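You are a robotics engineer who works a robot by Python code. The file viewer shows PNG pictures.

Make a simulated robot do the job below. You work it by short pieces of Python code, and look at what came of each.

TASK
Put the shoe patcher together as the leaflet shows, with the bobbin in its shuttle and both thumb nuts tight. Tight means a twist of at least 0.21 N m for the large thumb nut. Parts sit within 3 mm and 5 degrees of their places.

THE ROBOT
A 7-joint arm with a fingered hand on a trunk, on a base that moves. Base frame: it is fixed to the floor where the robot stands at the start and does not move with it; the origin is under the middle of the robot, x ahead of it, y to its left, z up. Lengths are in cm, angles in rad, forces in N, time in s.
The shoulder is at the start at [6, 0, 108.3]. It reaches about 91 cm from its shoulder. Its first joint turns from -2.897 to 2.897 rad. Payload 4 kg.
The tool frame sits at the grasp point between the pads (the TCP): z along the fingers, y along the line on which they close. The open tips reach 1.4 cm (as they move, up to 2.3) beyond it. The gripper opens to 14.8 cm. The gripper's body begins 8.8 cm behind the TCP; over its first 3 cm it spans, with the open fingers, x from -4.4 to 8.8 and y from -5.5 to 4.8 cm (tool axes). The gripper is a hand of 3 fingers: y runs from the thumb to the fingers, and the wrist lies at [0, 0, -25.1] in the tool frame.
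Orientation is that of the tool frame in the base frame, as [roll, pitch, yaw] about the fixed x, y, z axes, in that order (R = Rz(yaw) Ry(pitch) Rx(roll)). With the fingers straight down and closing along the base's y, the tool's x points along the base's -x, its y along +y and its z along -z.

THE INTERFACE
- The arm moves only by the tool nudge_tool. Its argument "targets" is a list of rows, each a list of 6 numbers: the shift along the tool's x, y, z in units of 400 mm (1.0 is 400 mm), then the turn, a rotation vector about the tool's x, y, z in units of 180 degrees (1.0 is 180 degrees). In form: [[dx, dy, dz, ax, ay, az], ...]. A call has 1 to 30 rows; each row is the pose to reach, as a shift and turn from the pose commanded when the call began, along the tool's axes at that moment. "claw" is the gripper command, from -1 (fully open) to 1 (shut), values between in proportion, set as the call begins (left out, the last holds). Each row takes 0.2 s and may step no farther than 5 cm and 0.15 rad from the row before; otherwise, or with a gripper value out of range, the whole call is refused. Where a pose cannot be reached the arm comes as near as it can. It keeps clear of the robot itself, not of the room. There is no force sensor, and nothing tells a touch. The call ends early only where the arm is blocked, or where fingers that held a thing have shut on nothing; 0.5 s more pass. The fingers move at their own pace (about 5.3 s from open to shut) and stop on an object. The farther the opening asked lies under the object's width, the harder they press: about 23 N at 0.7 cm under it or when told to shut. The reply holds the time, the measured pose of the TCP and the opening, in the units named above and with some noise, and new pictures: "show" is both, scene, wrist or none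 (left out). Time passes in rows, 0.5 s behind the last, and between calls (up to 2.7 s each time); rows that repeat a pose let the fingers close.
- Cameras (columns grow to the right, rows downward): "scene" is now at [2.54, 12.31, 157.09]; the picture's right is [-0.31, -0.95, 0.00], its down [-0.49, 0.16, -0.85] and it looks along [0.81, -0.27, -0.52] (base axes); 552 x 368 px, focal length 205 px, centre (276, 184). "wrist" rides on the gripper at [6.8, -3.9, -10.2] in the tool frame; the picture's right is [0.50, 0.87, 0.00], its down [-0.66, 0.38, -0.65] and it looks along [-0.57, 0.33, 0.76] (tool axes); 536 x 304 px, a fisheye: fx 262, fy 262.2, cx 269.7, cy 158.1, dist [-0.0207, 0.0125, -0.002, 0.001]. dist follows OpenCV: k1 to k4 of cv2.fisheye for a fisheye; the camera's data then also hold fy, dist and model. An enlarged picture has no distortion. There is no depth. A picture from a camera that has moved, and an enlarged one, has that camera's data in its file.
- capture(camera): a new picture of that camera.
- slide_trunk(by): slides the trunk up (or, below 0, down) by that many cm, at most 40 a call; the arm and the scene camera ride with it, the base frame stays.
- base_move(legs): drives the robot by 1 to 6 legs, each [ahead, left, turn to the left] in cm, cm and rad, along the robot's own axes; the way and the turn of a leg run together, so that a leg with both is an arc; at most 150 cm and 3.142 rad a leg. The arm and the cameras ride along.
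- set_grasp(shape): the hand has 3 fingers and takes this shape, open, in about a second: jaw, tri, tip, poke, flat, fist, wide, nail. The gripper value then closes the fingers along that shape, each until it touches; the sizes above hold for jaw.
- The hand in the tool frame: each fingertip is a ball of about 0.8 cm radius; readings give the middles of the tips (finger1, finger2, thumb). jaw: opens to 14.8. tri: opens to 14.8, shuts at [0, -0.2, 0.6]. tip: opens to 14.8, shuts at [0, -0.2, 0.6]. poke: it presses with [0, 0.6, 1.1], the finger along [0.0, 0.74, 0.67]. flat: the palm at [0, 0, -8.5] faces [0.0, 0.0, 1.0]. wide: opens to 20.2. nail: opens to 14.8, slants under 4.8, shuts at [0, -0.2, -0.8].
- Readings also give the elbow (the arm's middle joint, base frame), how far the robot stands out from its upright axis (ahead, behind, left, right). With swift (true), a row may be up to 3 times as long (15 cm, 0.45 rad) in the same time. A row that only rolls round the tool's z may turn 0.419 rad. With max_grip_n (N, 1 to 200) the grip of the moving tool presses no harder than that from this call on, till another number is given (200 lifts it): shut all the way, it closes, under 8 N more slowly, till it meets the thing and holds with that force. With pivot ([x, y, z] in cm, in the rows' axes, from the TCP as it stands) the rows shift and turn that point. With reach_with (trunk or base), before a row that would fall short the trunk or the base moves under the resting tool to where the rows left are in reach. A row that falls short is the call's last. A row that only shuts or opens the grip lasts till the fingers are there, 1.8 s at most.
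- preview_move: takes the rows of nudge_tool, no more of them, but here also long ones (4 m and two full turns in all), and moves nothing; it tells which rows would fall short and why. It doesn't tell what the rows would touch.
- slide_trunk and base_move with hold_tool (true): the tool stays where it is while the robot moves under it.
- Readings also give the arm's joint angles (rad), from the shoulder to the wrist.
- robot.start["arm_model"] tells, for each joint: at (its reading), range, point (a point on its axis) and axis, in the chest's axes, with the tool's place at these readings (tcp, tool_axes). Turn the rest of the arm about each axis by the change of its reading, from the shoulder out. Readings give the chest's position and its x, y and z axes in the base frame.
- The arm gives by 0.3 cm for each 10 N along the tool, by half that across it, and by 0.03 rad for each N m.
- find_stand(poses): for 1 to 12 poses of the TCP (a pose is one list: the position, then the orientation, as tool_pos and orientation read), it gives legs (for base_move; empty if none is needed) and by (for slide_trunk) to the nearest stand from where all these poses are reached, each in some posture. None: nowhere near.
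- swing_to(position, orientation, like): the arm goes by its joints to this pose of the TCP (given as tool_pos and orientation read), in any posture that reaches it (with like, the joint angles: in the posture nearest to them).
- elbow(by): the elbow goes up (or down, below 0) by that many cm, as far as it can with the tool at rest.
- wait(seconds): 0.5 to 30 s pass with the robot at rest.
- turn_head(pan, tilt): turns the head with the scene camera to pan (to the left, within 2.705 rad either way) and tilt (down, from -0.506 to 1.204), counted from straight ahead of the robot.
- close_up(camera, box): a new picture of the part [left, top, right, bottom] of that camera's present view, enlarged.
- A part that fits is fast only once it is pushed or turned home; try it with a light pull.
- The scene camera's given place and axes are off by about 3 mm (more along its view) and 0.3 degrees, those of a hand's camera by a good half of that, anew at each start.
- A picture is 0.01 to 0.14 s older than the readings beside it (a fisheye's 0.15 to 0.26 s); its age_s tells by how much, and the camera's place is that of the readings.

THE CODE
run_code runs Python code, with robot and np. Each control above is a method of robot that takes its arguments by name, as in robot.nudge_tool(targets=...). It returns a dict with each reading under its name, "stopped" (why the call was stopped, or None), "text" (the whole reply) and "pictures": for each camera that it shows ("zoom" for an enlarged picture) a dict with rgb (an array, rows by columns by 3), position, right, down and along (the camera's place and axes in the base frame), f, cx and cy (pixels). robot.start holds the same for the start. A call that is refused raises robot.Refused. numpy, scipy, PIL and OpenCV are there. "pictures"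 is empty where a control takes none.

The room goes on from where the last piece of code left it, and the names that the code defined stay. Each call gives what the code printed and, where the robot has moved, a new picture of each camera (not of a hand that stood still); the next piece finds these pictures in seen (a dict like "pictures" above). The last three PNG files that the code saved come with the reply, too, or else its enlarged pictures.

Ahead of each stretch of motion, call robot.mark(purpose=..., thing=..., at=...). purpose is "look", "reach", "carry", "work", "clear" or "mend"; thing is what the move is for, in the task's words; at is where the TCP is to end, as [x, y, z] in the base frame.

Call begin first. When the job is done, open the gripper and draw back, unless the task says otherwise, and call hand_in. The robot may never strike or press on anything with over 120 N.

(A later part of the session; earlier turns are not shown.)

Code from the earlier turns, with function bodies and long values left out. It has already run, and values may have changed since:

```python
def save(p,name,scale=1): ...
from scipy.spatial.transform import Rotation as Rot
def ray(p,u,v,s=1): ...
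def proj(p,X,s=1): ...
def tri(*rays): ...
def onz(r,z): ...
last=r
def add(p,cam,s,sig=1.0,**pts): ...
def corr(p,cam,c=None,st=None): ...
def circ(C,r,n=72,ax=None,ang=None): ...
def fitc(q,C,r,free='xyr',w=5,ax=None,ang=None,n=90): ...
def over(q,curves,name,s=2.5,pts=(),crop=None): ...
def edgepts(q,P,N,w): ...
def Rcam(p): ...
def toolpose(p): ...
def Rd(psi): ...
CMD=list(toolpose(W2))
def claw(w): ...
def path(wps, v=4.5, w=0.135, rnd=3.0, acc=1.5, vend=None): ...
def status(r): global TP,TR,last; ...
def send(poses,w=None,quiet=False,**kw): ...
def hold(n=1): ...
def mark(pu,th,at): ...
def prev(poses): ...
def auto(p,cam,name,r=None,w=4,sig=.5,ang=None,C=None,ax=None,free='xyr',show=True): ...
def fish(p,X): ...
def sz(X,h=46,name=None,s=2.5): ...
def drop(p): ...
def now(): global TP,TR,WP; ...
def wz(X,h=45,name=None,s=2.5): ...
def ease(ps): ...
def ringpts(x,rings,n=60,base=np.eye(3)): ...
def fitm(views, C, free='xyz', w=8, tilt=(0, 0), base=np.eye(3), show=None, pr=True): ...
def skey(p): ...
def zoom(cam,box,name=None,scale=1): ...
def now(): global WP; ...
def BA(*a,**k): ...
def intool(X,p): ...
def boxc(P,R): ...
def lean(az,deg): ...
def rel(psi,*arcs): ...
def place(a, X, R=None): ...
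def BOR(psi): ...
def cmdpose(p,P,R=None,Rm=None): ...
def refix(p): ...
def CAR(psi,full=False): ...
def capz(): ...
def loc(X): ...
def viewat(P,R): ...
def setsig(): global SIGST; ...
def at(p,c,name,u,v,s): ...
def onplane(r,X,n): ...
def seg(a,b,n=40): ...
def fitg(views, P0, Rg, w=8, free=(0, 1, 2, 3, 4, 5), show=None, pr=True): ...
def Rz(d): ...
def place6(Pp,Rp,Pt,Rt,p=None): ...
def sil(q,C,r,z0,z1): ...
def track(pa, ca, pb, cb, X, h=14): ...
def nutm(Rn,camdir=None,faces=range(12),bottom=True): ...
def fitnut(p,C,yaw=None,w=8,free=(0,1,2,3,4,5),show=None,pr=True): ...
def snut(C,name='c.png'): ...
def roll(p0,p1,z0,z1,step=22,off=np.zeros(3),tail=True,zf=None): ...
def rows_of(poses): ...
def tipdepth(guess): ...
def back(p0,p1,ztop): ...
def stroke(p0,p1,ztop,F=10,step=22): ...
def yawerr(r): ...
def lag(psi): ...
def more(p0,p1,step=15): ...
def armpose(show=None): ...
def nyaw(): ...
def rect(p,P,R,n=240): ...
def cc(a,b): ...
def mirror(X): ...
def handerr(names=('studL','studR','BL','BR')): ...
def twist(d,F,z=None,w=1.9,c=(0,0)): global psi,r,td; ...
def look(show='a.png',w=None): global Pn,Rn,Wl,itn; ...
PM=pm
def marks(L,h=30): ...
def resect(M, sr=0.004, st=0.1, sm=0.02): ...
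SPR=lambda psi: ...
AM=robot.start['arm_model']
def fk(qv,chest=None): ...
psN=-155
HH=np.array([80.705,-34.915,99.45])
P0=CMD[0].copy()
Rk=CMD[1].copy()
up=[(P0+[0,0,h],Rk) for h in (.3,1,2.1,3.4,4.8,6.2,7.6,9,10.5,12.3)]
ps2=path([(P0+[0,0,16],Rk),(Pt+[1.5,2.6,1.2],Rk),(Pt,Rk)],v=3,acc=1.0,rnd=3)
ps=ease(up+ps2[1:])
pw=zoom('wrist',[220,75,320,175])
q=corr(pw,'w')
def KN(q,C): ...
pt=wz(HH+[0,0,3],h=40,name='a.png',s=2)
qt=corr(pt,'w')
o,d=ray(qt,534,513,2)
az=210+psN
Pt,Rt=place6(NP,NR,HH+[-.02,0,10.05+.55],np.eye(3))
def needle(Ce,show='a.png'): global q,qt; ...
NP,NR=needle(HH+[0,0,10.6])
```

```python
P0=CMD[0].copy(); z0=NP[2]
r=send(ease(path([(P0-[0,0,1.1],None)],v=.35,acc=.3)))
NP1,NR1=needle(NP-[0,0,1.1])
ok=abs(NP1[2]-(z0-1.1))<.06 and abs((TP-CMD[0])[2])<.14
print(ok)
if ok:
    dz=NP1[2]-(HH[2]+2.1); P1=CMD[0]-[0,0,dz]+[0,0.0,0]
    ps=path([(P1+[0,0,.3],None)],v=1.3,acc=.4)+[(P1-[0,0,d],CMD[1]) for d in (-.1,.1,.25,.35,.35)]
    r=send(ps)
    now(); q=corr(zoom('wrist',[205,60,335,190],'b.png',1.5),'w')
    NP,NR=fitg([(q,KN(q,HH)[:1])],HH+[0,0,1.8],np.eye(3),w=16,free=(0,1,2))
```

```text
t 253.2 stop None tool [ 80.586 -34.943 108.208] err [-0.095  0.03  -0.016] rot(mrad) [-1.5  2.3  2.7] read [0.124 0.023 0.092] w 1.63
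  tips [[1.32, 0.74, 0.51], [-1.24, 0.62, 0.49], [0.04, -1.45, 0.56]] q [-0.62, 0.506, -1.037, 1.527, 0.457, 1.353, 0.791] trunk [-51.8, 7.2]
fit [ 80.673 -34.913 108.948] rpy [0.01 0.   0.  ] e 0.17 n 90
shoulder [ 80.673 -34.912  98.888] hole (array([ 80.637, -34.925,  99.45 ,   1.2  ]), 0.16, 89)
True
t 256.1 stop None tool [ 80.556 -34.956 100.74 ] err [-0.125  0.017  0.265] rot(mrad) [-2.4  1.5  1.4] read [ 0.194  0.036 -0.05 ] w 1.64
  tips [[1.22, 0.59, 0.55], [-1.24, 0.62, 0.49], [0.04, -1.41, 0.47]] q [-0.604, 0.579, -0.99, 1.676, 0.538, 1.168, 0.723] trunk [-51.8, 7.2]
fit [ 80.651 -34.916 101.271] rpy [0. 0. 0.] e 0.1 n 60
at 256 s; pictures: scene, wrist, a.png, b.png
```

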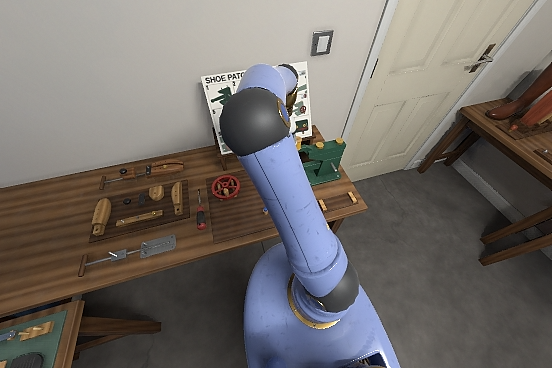

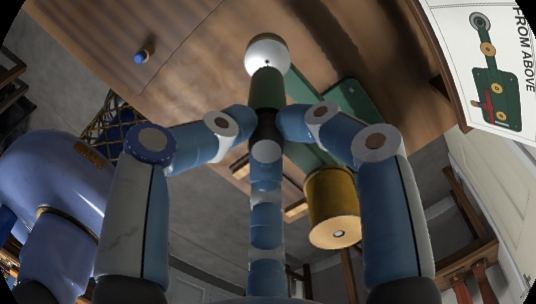

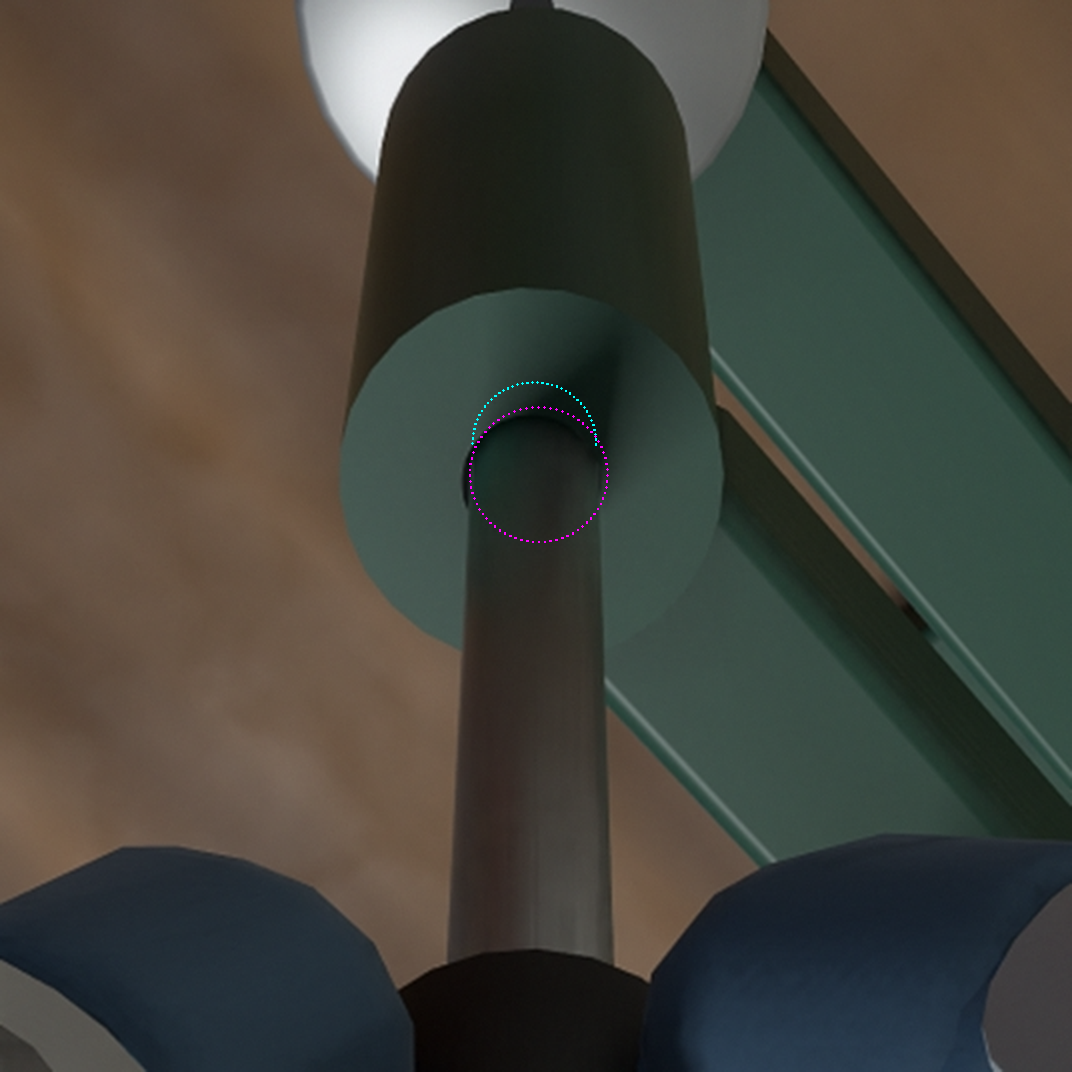

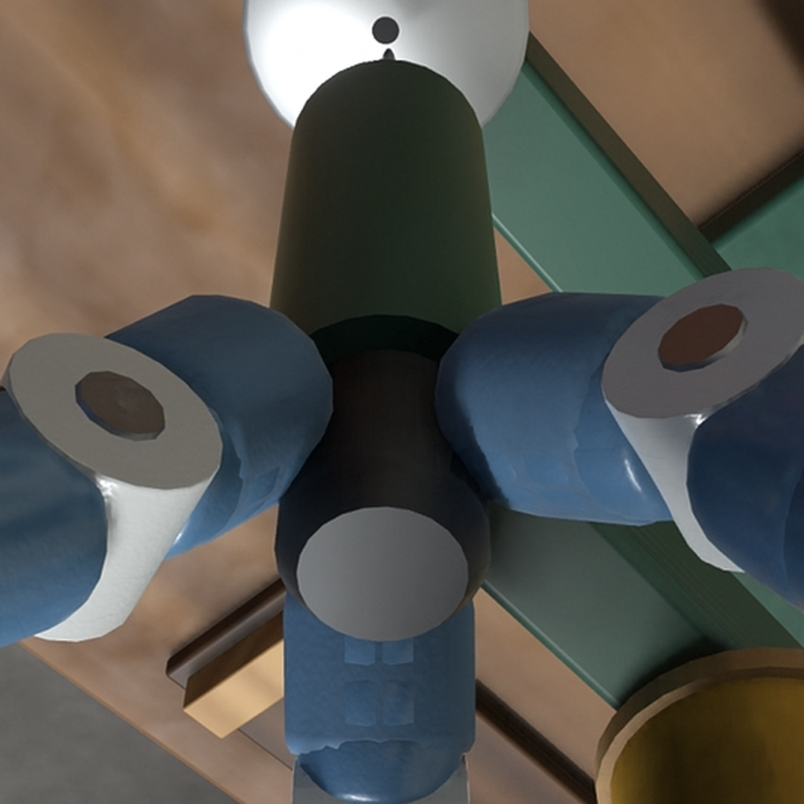

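```python
az=210+psN
for h in (2.0,2.1,2.2):
    print(h,fitc(q,NP-[0,0,h],1.2,'r',w=8,ang=(az-25,az+25)),fitc(q,NP-[0,0,h],.9,'r',w=6,ang=(az-25,az+25)))
HUB=np.array([81.55,-11.1,82.53])
pwh=sz(HUB-[.5,0,1],h=30,name='a.png',s=2.5); qwh=corr(pwh,'s')
print(fitc(qwh,HUB,1.41,'xyr',w=5),fitc(qwh,HUB,.635,'xyr',w=5))
over(qwh,[circ(HUB,1.41),circ(HUB-[0,0,1.4],6,120),circ(HUB-[0,0,2.9],6,120),circ(HUB-[0,0,1.4],4.8,120)],'b.png',2.5)
```

```text
2.0 (array([ 80.651, -34.916,  99.271,   1.286]), 0.2, 90) (array([ 80.651, -34.916,  99.271,   0.945]), 0.1, 72)
2.1 (array([ 80.651, -34.916,  99.171,   1.233]), 0.21, 90) (array([ 80.651, -34.916,  99.171,   0.888]), 0.16, 71)
2.2 (array([ 80.651, -34.916,  99.071,   1.179]), 0.18, 90) (array([ 80.651, -34.916,  99.071,   0.831]), 0.16, 73)
(array([ 81.576, -11.141,  82.53 ,   1.402]), 0.07, 88) (array([ 81.575, -11.139,  82.53 ,   0.636]), 0.07, 90)
at 256 s; pictures: a.png, b.png
```

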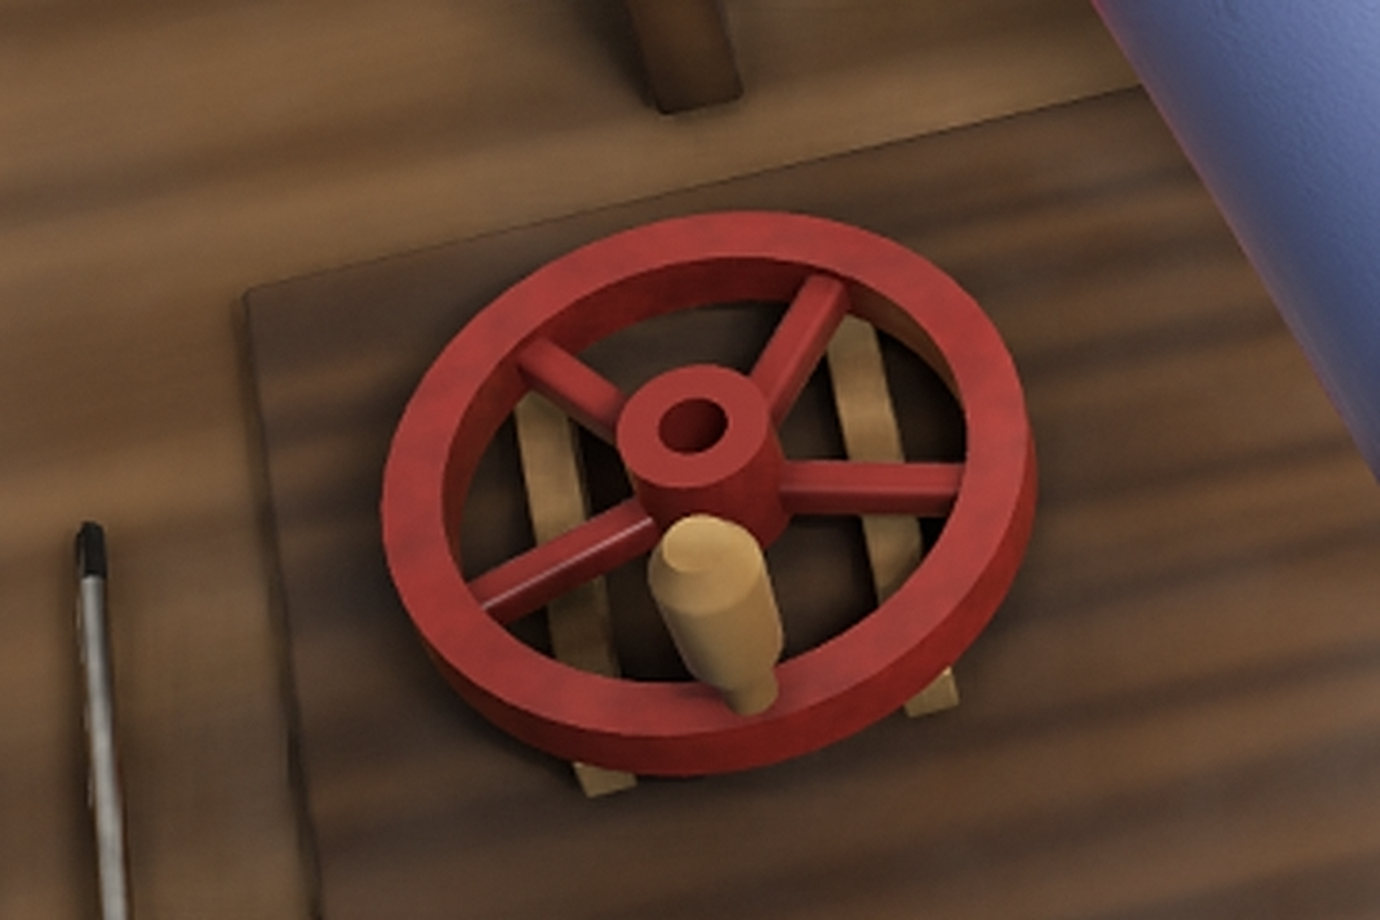

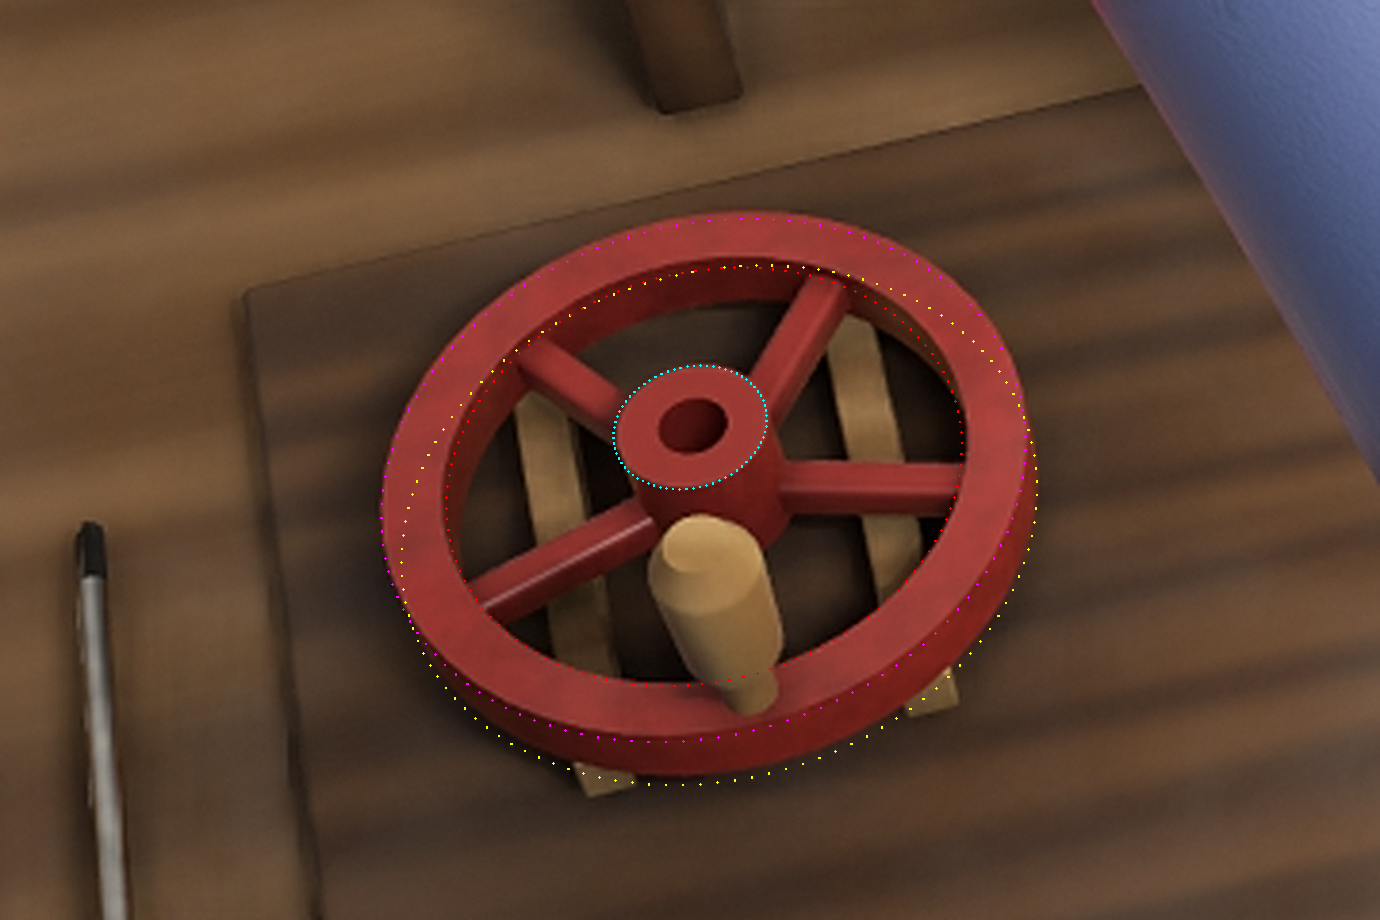

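```python
HUB=np.array([81.57,-11.13,82.53]); C=np.array([81.576,-11.14,82.53])
for h in (1.2,1.3): print(h,fitc(qwh,C-[0,0,h],6,'xyr',w=4,ang=(-40,240)),fitc(qwh,C-[0,0,h],4.9,'xyr',w=4))
for h in (2.6,2.7,2.8): print(h,fitc(qwh,C-[0,0,h],6,'r',w=4,ang=(110,240)),fitc(qwh,C-[0,0,h],4.9,'r',w=4,ang=(-15,25)))
for h in (2.7,2.8,2.9,3.0,3.1): print(h,fitc(qwh,C-[0,0,h],1.4,'r',w=4,ang=(205,240)))
print('handle base',onz(ray(qwh,751,692,2.5),81.23)-C,'top',[onz(ray(qwh,697,545,2.5),z)-C for z in (85.5,86,86.5)])
es=np.array([-np.sin(np.radians(6.4)),np.cos(np.radians(6.4)),0]); en=np.array([es[1],-es[0],0]); ez=np.array([0,0,1.])
PITCH=lambda deg:Rot.from_rotvec(-np.radians(deg)*es).as_matrix()
psW=-143.6; RW=PITCH(90)@Rd(psW); print(RW[:,2])
LIM=np.array(AM['range'])
def sim(poses,q0,chest=None,pr=3):
    qv=np.array(q0,float); out=[]
    for k,(P,R) in enumerate(poses):
        for it in range(8):
            p_,r_,J=fk(qv,chest); e=np.r_[(P-p_)/30,Rot.from_matrix(R@r_.T).as_rotvec()]
            Jm=np.array([np.r_[np.cross(a,p_-c)/30,a] for c,a in J]).T
            qv=qv+np.linalg.pinv(Jm,1e-3)@e*.7
        out.append(qv.copy())
        if pr and (k%pr==0 or k==len(poses)-1): print(P.round(0),qv.round(2),'margin',np.minimum(qv-LIM[:,0],LIM[:,1]-qv).min().round(2),'elbow',J[3][0].round(0),'wrist',J[5][0].round(0))
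    return out
SH=np.array([76.62,-57.98,86.95])
keep=[CMD[0].copy(),CMD[1].copy()]
ps=path([(CMD[0]+[0,0,5],None),([81.57,-11.13,95],Rd(psW)),([81.57,-11.13,81.2],Rd(psW))]); o=sim(ps,last['joint angles'],pr=100)
CMD[0],CMD[1]=ps[-1]
ps=path([([81.57,-11.13,88],None),([72,-22,98],PITCH(20)@Rd(psW)),([68,-50,96],PITCH(80)@Rd(psW)),(SH-5*en,RW),(SH+3*en,RW)]); o=sim(ps,o[-1],pr=2)
CMD[0],CMD[1]=keep
```

```text
1.2 (array([ 81.574, -11.142,  81.33 ,   6.001]), 0.09, 90) (array([ 81.577, -11.138,  81.33 ,   4.887]), 0.08, 87)
1.3 (array([ 81.648, -11.126,  81.23 ,   6.009]), 0.09, 90) (array([ 81.651, -11.122,  81.23 ,   4.894]), 0.08, 87)
2.6 (array([ 81.576, -11.14 ,  79.93 ,   6.001]), 0.08, 87) (array([ 81.576, -11.14 ,  79.93 ,   4.886]), 0.09, 90)
2.7 (array([ 81.576, -11.14 ,  79.83 ,   5.949]), 0.22, 86) (array([ 81.576, -11.14 ,  79.83 ,   4.966]), 0.08, 90)
2.8 (array([ 81.576, -11.14 ,  79.73 ,   5.887]), 0.27, 84) (array([ 81.576, -11.14 ,  79.73 ,   5.045]), 0.06, 90)
2.7 (array([ 81.576, -11.14 ,  79.83 ,   1.343]), 0.08, 77)
2.8 (array([ 81.576, -11.14 ,  79.73 ,   1.284]), 0.14, 76)
2.9 (array([ 81.576, -11.14 ,  79.63 ,   1.223]), 0.19, 73)
3.0 (array([ 81.576, -11.14 ,  79.53 ,   1.472]), 0.76, 32)
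3.1 (array([ 81.576, -11.14 ,  79.43 ,   1.402]), 0.73, 30)
handle base [-5.209 -0.588 -1.3  ] top [array([-4.844, -0.482,  2.97 ]), array([-5.204, -0.568,  3.47 ]), array([-5.563, -0.654,  3.97 ])]
[0.994 0.111 0.   ]
[ 81. -35. 101.] [-0.61  0.57 -0.99  1.67  0.53  1.18  0.73] margin 0.83 elbow [ 51. -25. 136.] wrist [ 80. -35. 126.]
[ 82. -11.  81.] [-0.8   1.02 -0.7   1.48  0.76  0.93  0.92] margin 1.04 elbow [ 54. -13. 124.] wrist [ 82. -11. 106.]
[ 82. -11.  82.] [-0.81  1.   -0.71  1.48  0.75  0.94  0.93] margin 1.05 elbow [ 54. -13. 124.] wrist [ 82. -11. 107.]
[ 81. -11.  88.] [-0.85  0.9  -0.77  1.5   0.69  1.02  0.95] margin 0.99 elbow [ 52. -14. 127.] wrist [ 81. -11. 113.]
[ 77. -17.  93.] [-1.04  0.59 -0.91  1.92  0.63  0.74  0.87] margin 0.64 elbow [ 45. -18. 135.] wrist [ 72. -17. 118.]
[ 72. -22.  98.] [-1.45  0.25 -1.28  2.27  0.36  0.47  0.98] margin 0.3 elbow [ 37. -26. 141.] wrist [ 63. -23. 121.]
[ 71. -29.  97.] [-2.53  0.09 -2.46  2.59  0.3   0.    0.84] margin -0.03 elbow [ 35. -34. 142.] wrist [ 56. -31. 118.]
[ 70. -36.  97.] [-3.52  0.04 -3.79  2.83 -0.37 -0.54  1.18] margin -1.22 elbow [ 36. -37. 142.] wrist [ 51. -38. 113.]
[ 69. -43.  96.] [-3.16 -0.44 -3.98  2.88 -0.83 -1.41  1.25] margin -1.41 elbow [ 51. -36. 138.] wrist [ 46. -46. 107.]
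[ 68. -50.  95.] [-2.72 -0.9  -3.86  2.7  -0.99 -2.02  1.11] margin -1.29 elbow [ 60. -46. 127.] wrist [ 44. -53. 100.]
[ 71. -56.  89.] [-2.54 -1.18 -3.69  2.37 -0.9  -2.13  1.11] margin -1.13 elbow [ 62. -52. 118.] wrist [ 46. -59.  91.]
[ 77. -58.  87.] [-2.53 -1.22 -3.58  2.17 -0.77 -2.01  1.19] margin -1.01 elbow [ 62. -53. 117.] wrist [ 52. -61.  87.]
[ 80. -58.  87.] [-2.56 -1.2  -3.54  2.12 -0.72 -1.93  1.23] margin -0.97 elbow [ 62. -52. 117.] wrist [ 55. -60.  87.]
at 256 s; pictures: none, as the robot has not moved
```

```python
pr_=sz([90,-12,86],h=42,name='a.png',s=2.5); qr=corr(pr_,'s')
now(); pb=zoom('wrist',[360,20,520,180],'b.png',1.8); qb=corr(pb,'w')
print(onz(ray(qwh,660,112,2.5),78.0),onz(ray(qwh,742,100,2.5),78.0),onz(ray(qwh,660,112,2.5),78.4))
```

```text
[93.216 -9.999 78.   ] [ 93.232 -11.688  78.   ] [ 92.87 -10.07  78.4 ]
at 256 s; pictures: a.png, b.png
```

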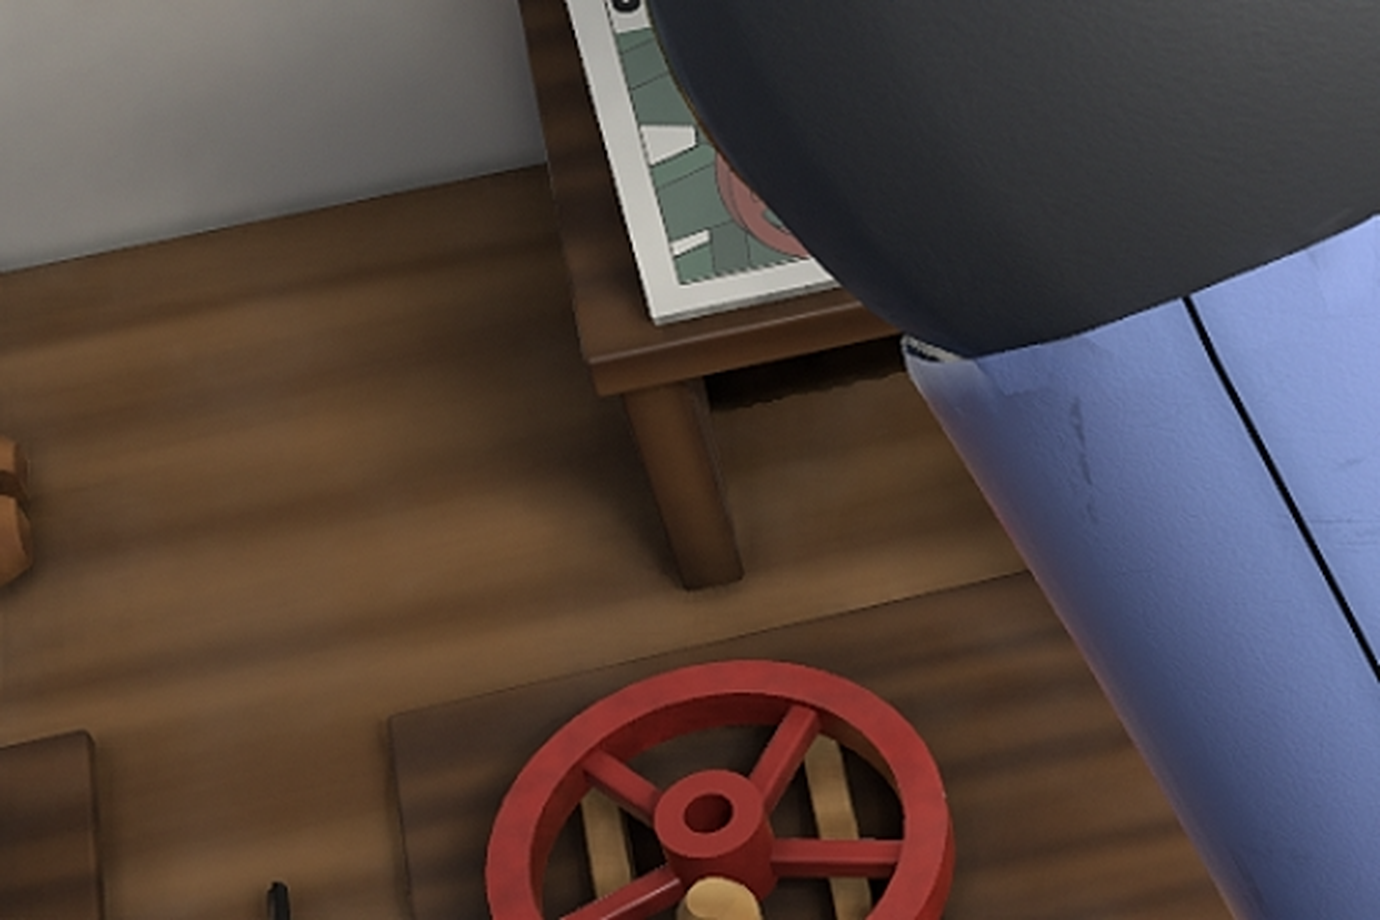

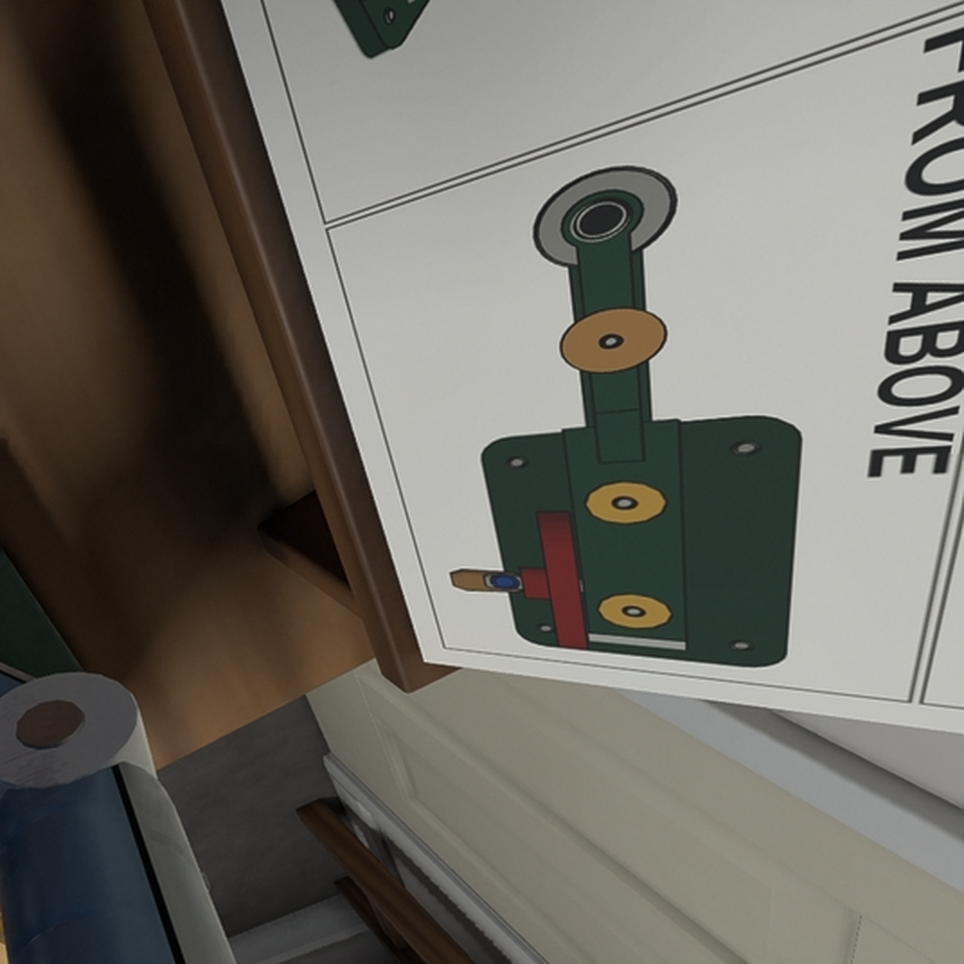

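```python
X,e=tri(ray(qb,408,692,1.8),ray(corr(PM,'s'),661,174,2)); print(X,e, onz(ray(qr,586,362,2.5),X[2]),onz(ray(qr,860,318,2.5),X[2]))
xr=onz(ray(qr,586,362,2.5),X[2])[0]
if xr>91:
    P0=CMD[0].copy()
    mark('clear','needle bar',P0+[0,0,5])
    r=send([(P0+[0,0,.2],CMD[1]),(P0+[0,0,.3],CMD[1])]+[],w=3.2)
    ps=ease(path([(P0+[0,0,5.2],None),([80,-19,102],Rd(psW)),([80.3,-11.5,94],Rd(psW)),([81.0,-11.15,88],Rd(psW)),([81.57,-11.13,84],Rd(psW))],v=3.2,acc=1.2,rnd=2.5))
    for p_,r_ in ps: print(p_.round(1),end=' ')
    mark('reach','hand wheel',[81.57,-11.13,81.4])
    r=send(ps,w=13.3)
    now(); pw=zoom('wrist',[130,0,410,280],'a.png',2); q=corr(pw,'w')
    over(q,[circ(HUB,1.4),circ(HUB-[0,0,1.2],6,120),circ(HUB-[0,0,1.2],4.89,120)],'b.png',2)
```

```text
[ 97.128 -55.064  88.776] [0.148, 0.148] [92.144 -9.61  88.776] [ 92.433 -16.791  88.776]
t 257.0 stop None tool [ 80.559 -34.94  100.749] err [-0.122  0.033 -0.026] rot(mrad) [-2.7  3.2  1.5] read [ 0.191  0.03  -0.049] w 2.31
  tips [[1.46, 0.76, 0.45], [-1.59, 0.85, 0.48], [0.06, -1.84, 0.52]] q [-0.606, 0.579, -0.99, 1.676, 0.536, 1.169, 0.724] trunk [-51.8, 7.2]
[ 80.7 -35.  101.4] [ 80.7 -35.  103.2] [ 80.6 -33.9 105.4] [ 80.5 -30.9 104.7] [ 80.4 -27.9 104. ] [ 80.3 -24.9 103.4] [ 80.1 -21.9 102.7] [ 80.  -19.  101.7] [ 80.1 -16.7  99.6] [ 80.2 -14.6  97.3] [ 80.3 -12.5  95.1] [ 80.5 -11.4  92.3] [ 80.9 -11.2  89.2] [ 81.2 -11.1  86.4] [ 81.5 -11.1  84.7] [ 81.6 -11.1  84.1] [ 81.6 -11.1  84. ] [ 81.6 -11.1  84. ] t 260.8 stop None tool [ 81.338 -11.165  84.018] err [-0.232 -0.035  0.018] rot(mrad) [ 2.   3.9 -3.6] read [0.292 0.065 0.082] w 13.2
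  tips [[6.55, 3.77, 0.67], [-6.49, 3.7, 0.55], [-0.01, -7.53, 0.57]] q [-0.812, 0.965, -0.714, 1.487, 0.719, 0.965, 0.944] trunk [-51.8, 7.2]
at 261 s; pictures: scene, wrist, a.png, b.png
```

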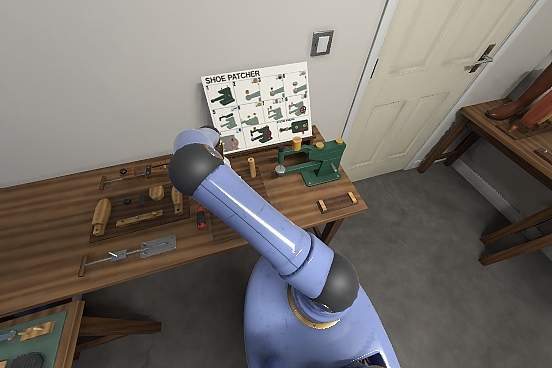

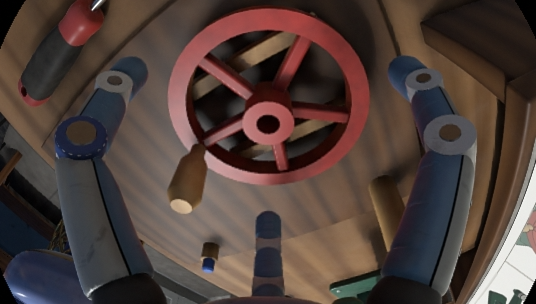

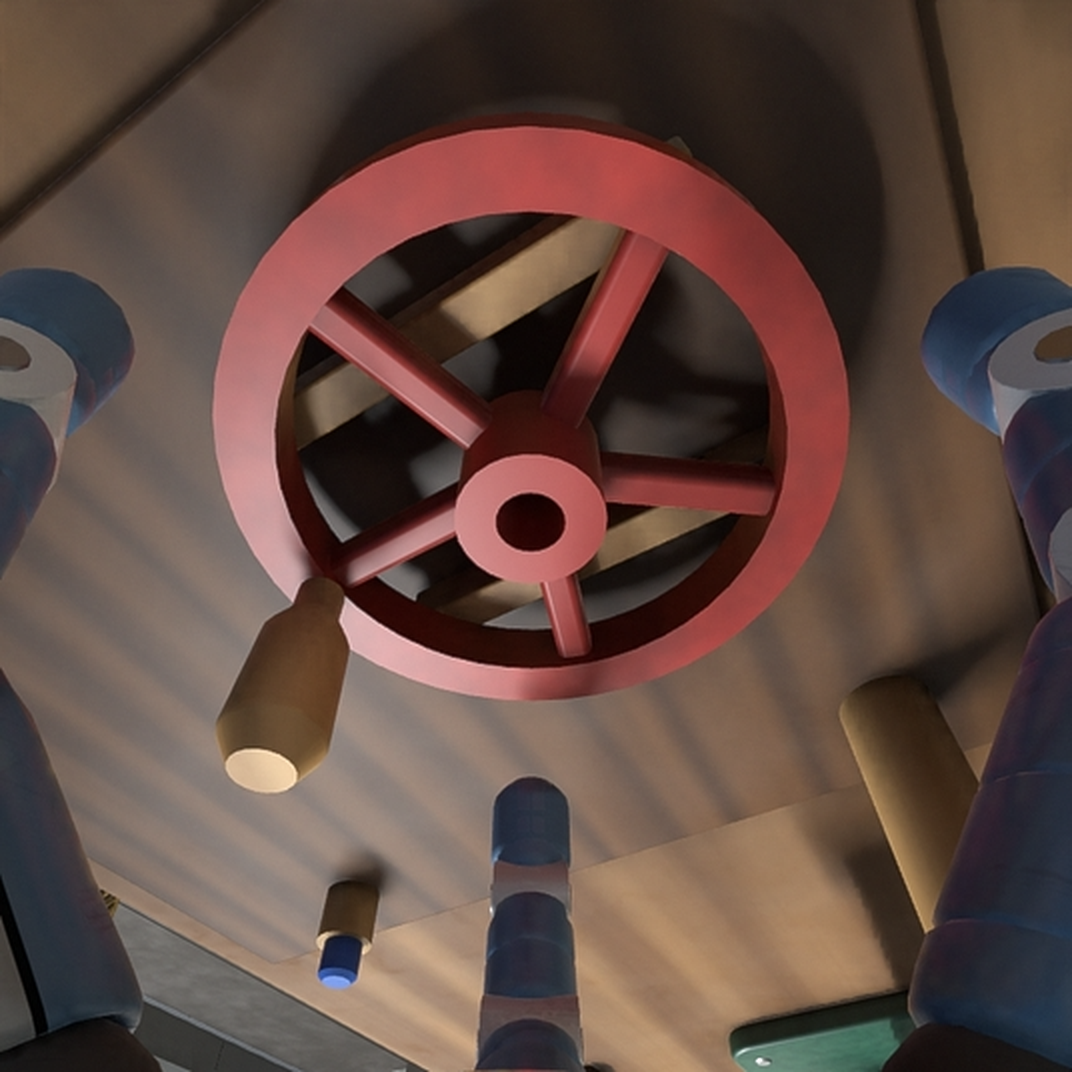

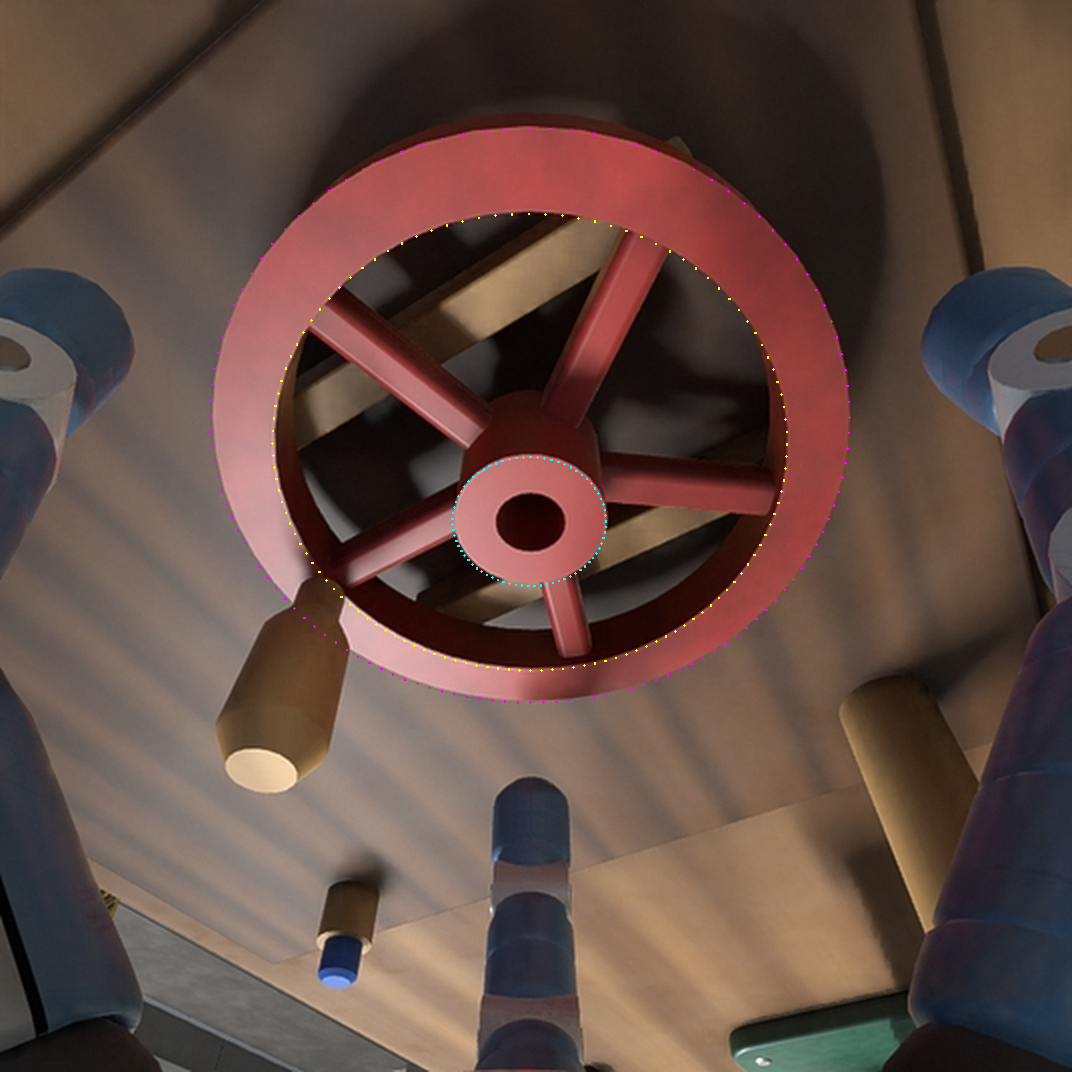

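```python
pf=zoom('wrist',[370,40,490,160],'a.png',2); qf=corr(pf,'w')
PM2=sz([81.0,-46,93],h=45,name='c.png',s=2.5)
PSH=sz(SH+2*en,h=20,name='b.png',s=2)
def WH(rim=True): return [circ([0,0,0],1.397,40),circ([0,0,0],.635,30),circ([0,0,-1.2],5.995,120,None,(200,530)),circ([0,0,-1.2],4.89,100,None,(200,530))]
WPp,WR=fitg([(q,WH())],HUB,np.eye(3),w=4,free=(0,1,2,3,4))
```

```text
fit [ 81.588 -11.119  82.453] rpy [-0.04 -0.    0.  ] e 0.11 n 288
at 261 s; pictures: a.png, c.png, b.png
```

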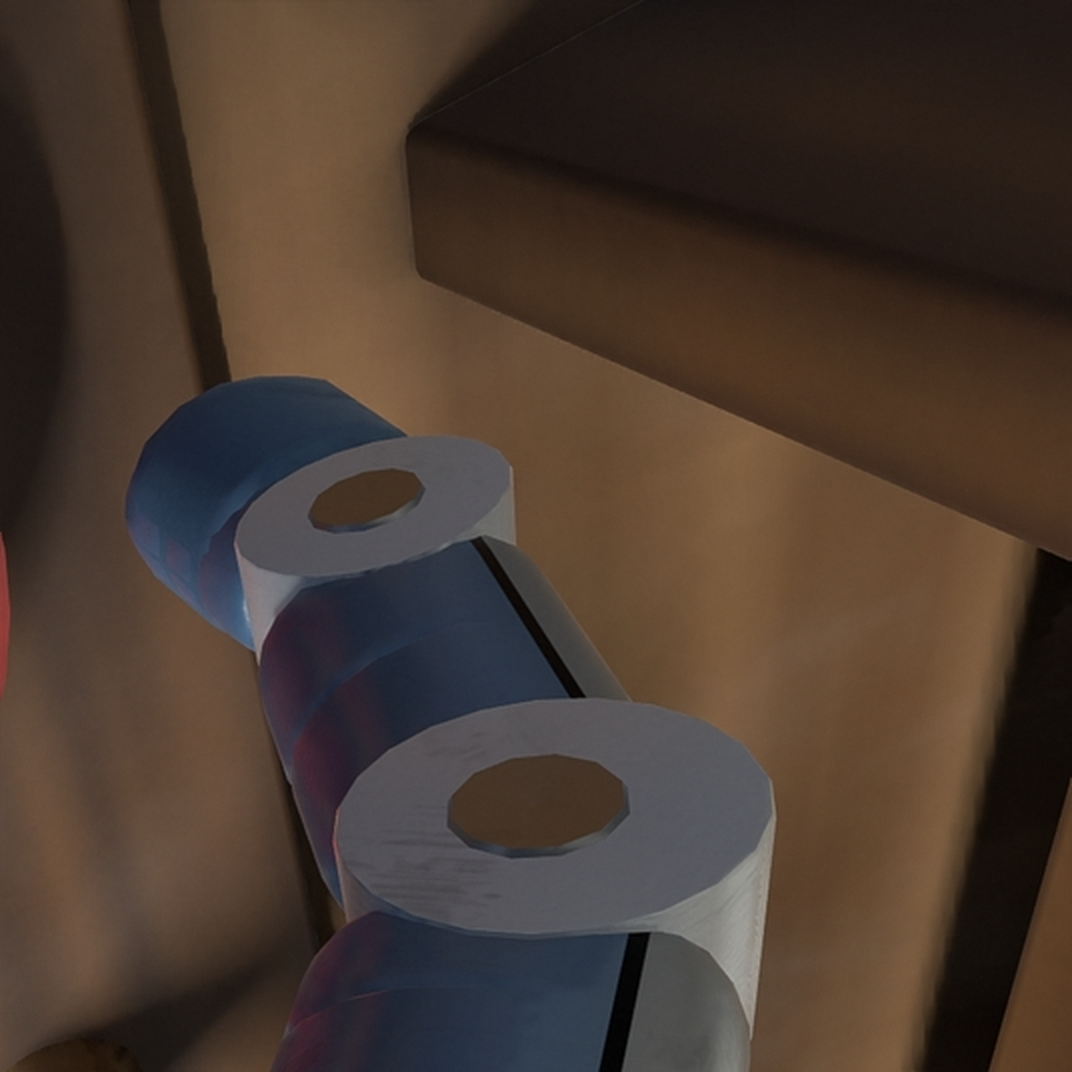

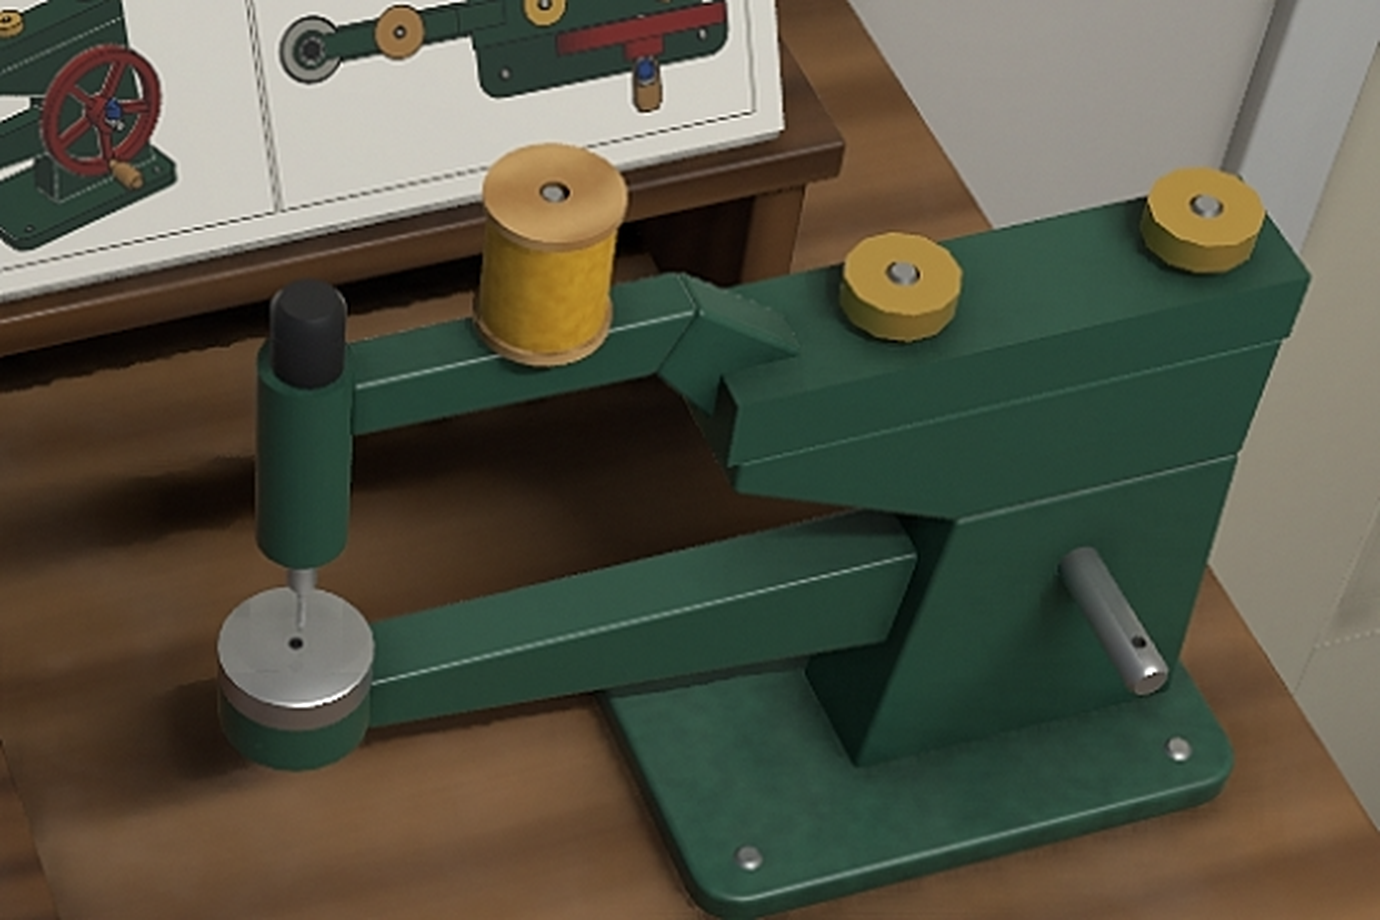

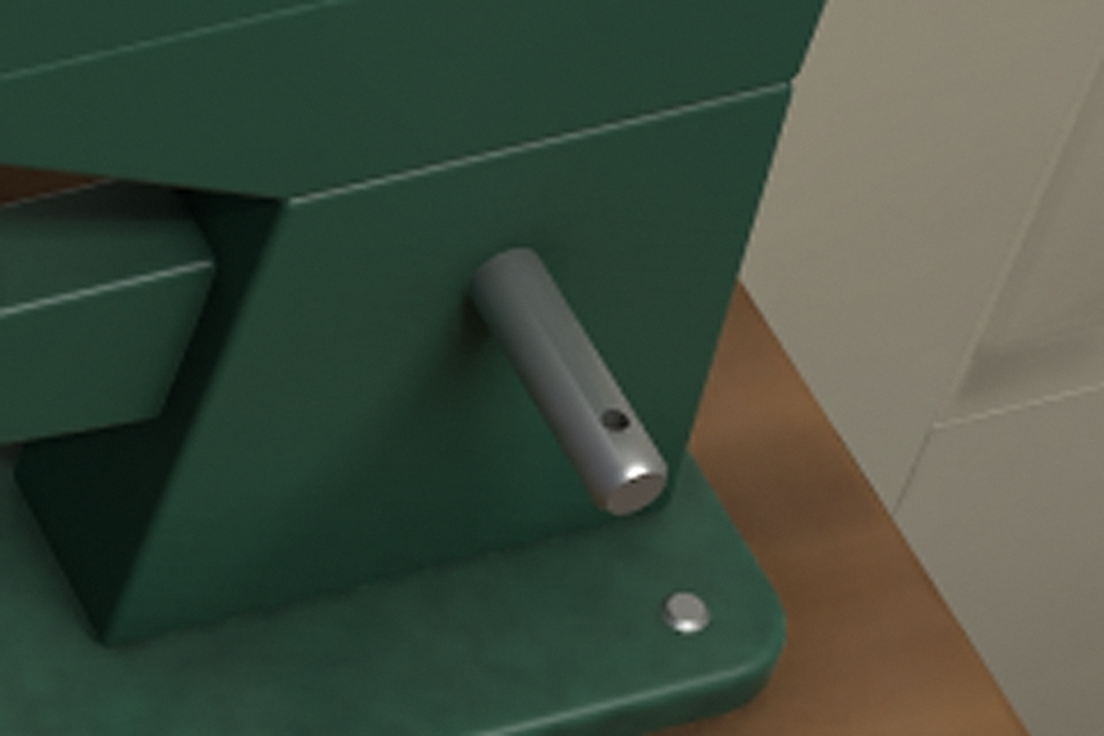

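```python
for (u,v_),off in (((367,499),.9),((538,803),1.05)):
    X=onplane(ray(qf,u,v_,2),CMD[0]+off*es,es)-CMD[0]; print('r',X@en,'z',-X[2])
qs=corr(PSH,'s')
print(fitc(qs,SH,.475,'xyr',w=4,ax=en))
for L in (4.3,4.4,4.5,4.6,4.7): print(L,fitc(qs,SH+L*en,.6,'r',w=6,ax=en,ang=(-100,40)))
# save landmarks for after the base's move
qs2=corr(PM2,'s')
LAND={}
for n,C,r in [('nutL',[82.475,-50.76,97.97],1.475),('nutR',[83.41,-59.19,97.97],1.475),('spool',[81.38,-40.9,103.22],1.695),('cap',[80.65,-34.88,88.9],.18),('scrFL',[78.1,-48.04,79.35],.3),('scrFR',[79.62,-61.84,79.37],.3),('xhole',[77.61,-57.85,87.53],.21)]:
    f=fitc(qs2,np.array(C),r,'xyr',w=3); print(n,f); LAND[n]=f[0]
```

```text
r 7.5621767406600595 z -1.72558975402859
r 6.771548392376767 z -5.035587577272182
(array([ 76.64 , -57.999,  86.95 ,   0.473]), 0.12, 87)
4.3 (array([ 80.893, -57.501,  86.95 ,   0.617]), 0.62, 54)
4.4 (array([ 80.993, -57.49 ,  86.95 ,   0.92 ]), 0.42, 49)
4.5 (array([ 81.092, -57.478,  86.95 ,   0.756]), 0.43, 75)
4.6 (array([ 81.191, -57.467,  86.95 ,   0.629]), 0.24, 89)
4.7 (array([ 81.291, -57.456,  86.95 ,   0.478]), 0.19, 73)
nutL (array([ 82.475, -50.785,  97.97 ,   1.476]), 0.18, 90)
nutR (array([ 83.418, -59.244,  97.97 ,   1.471]), 0.15, 90)
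spool (array([ 81.428, -40.989, 103.22 ,   1.701]), 0.08, 85)
cap (array([ 80.687, -34.883,  88.9  ,   0.179]), 0.05, 90)
scrFL (array([ 78.048, -48.069,  79.35 ,   0.362]), 0.24, 90)
scrFR (array([ 79.593, -61.861,  79.37 ,   0.362]), 0.4, 90)
xhole (array([ 77.647, -57.881,  87.53 ,   0.193]), 0.06, 90)
at 261 s; pictures: none, as the robot has not moved
```

```python
G=np.array([81.585,-11.12,81.25])
mark('reach','hand wheel',G)
r=send(path([(G,Rd(psW))],v=1.5,acc=.7),w=12.8)
r=send(hold(2),w=10.8,max_grip_n=18)
now(); pw=zoom('wrist',[120,0,420,300],'a.png',2); q=corr(pw,'w')
WPp,WR=fitg([(q,WH())],HUB,np.eye(3),w=8,free=(0,1,2,3,4),show='b.png')
```

```text
t 262.1 stop None tool [ 81.437 -11.183  81.274] err [-0.148 -0.063  0.024] rot(mrad) [ 2.8  4.4 -4.6] read [0.093 0.243 0.066] w 12.69
  tips [[6.18, 3.58, 0.71], [-6.25, 3.62, 0.6], [-0.01, -7.21, 0.61]] q [-0.791, 1.011, -0.682, 1.484, 0.742, 0.92, 0.93] trunk [-51.8, 7.2]
t 263.6 stop None tool [ 81.429 -11.207  81.289] err [-0.156 -0.087  0.039] rot(mrad) [ 3.5  4.5 -4. ] read [0.091 0.237 0.051] w 11.24
  tips [[5.43, 3.09, 0.61], [-5.49, 3.11, 0.61], [-0.05, -6.51, 0.71]] q [-0.791, 1.011, -0.681, 1.484, 0.742, 0.92, 0.929] trunk [-51.8, 7.2]
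fit [ 81.565 -11.029  82.567] rpy [-0.05  0.04 -0.  ] e 0.11 n 280
at 264 s; pictures: scene, wrist, a.png, b.png
```

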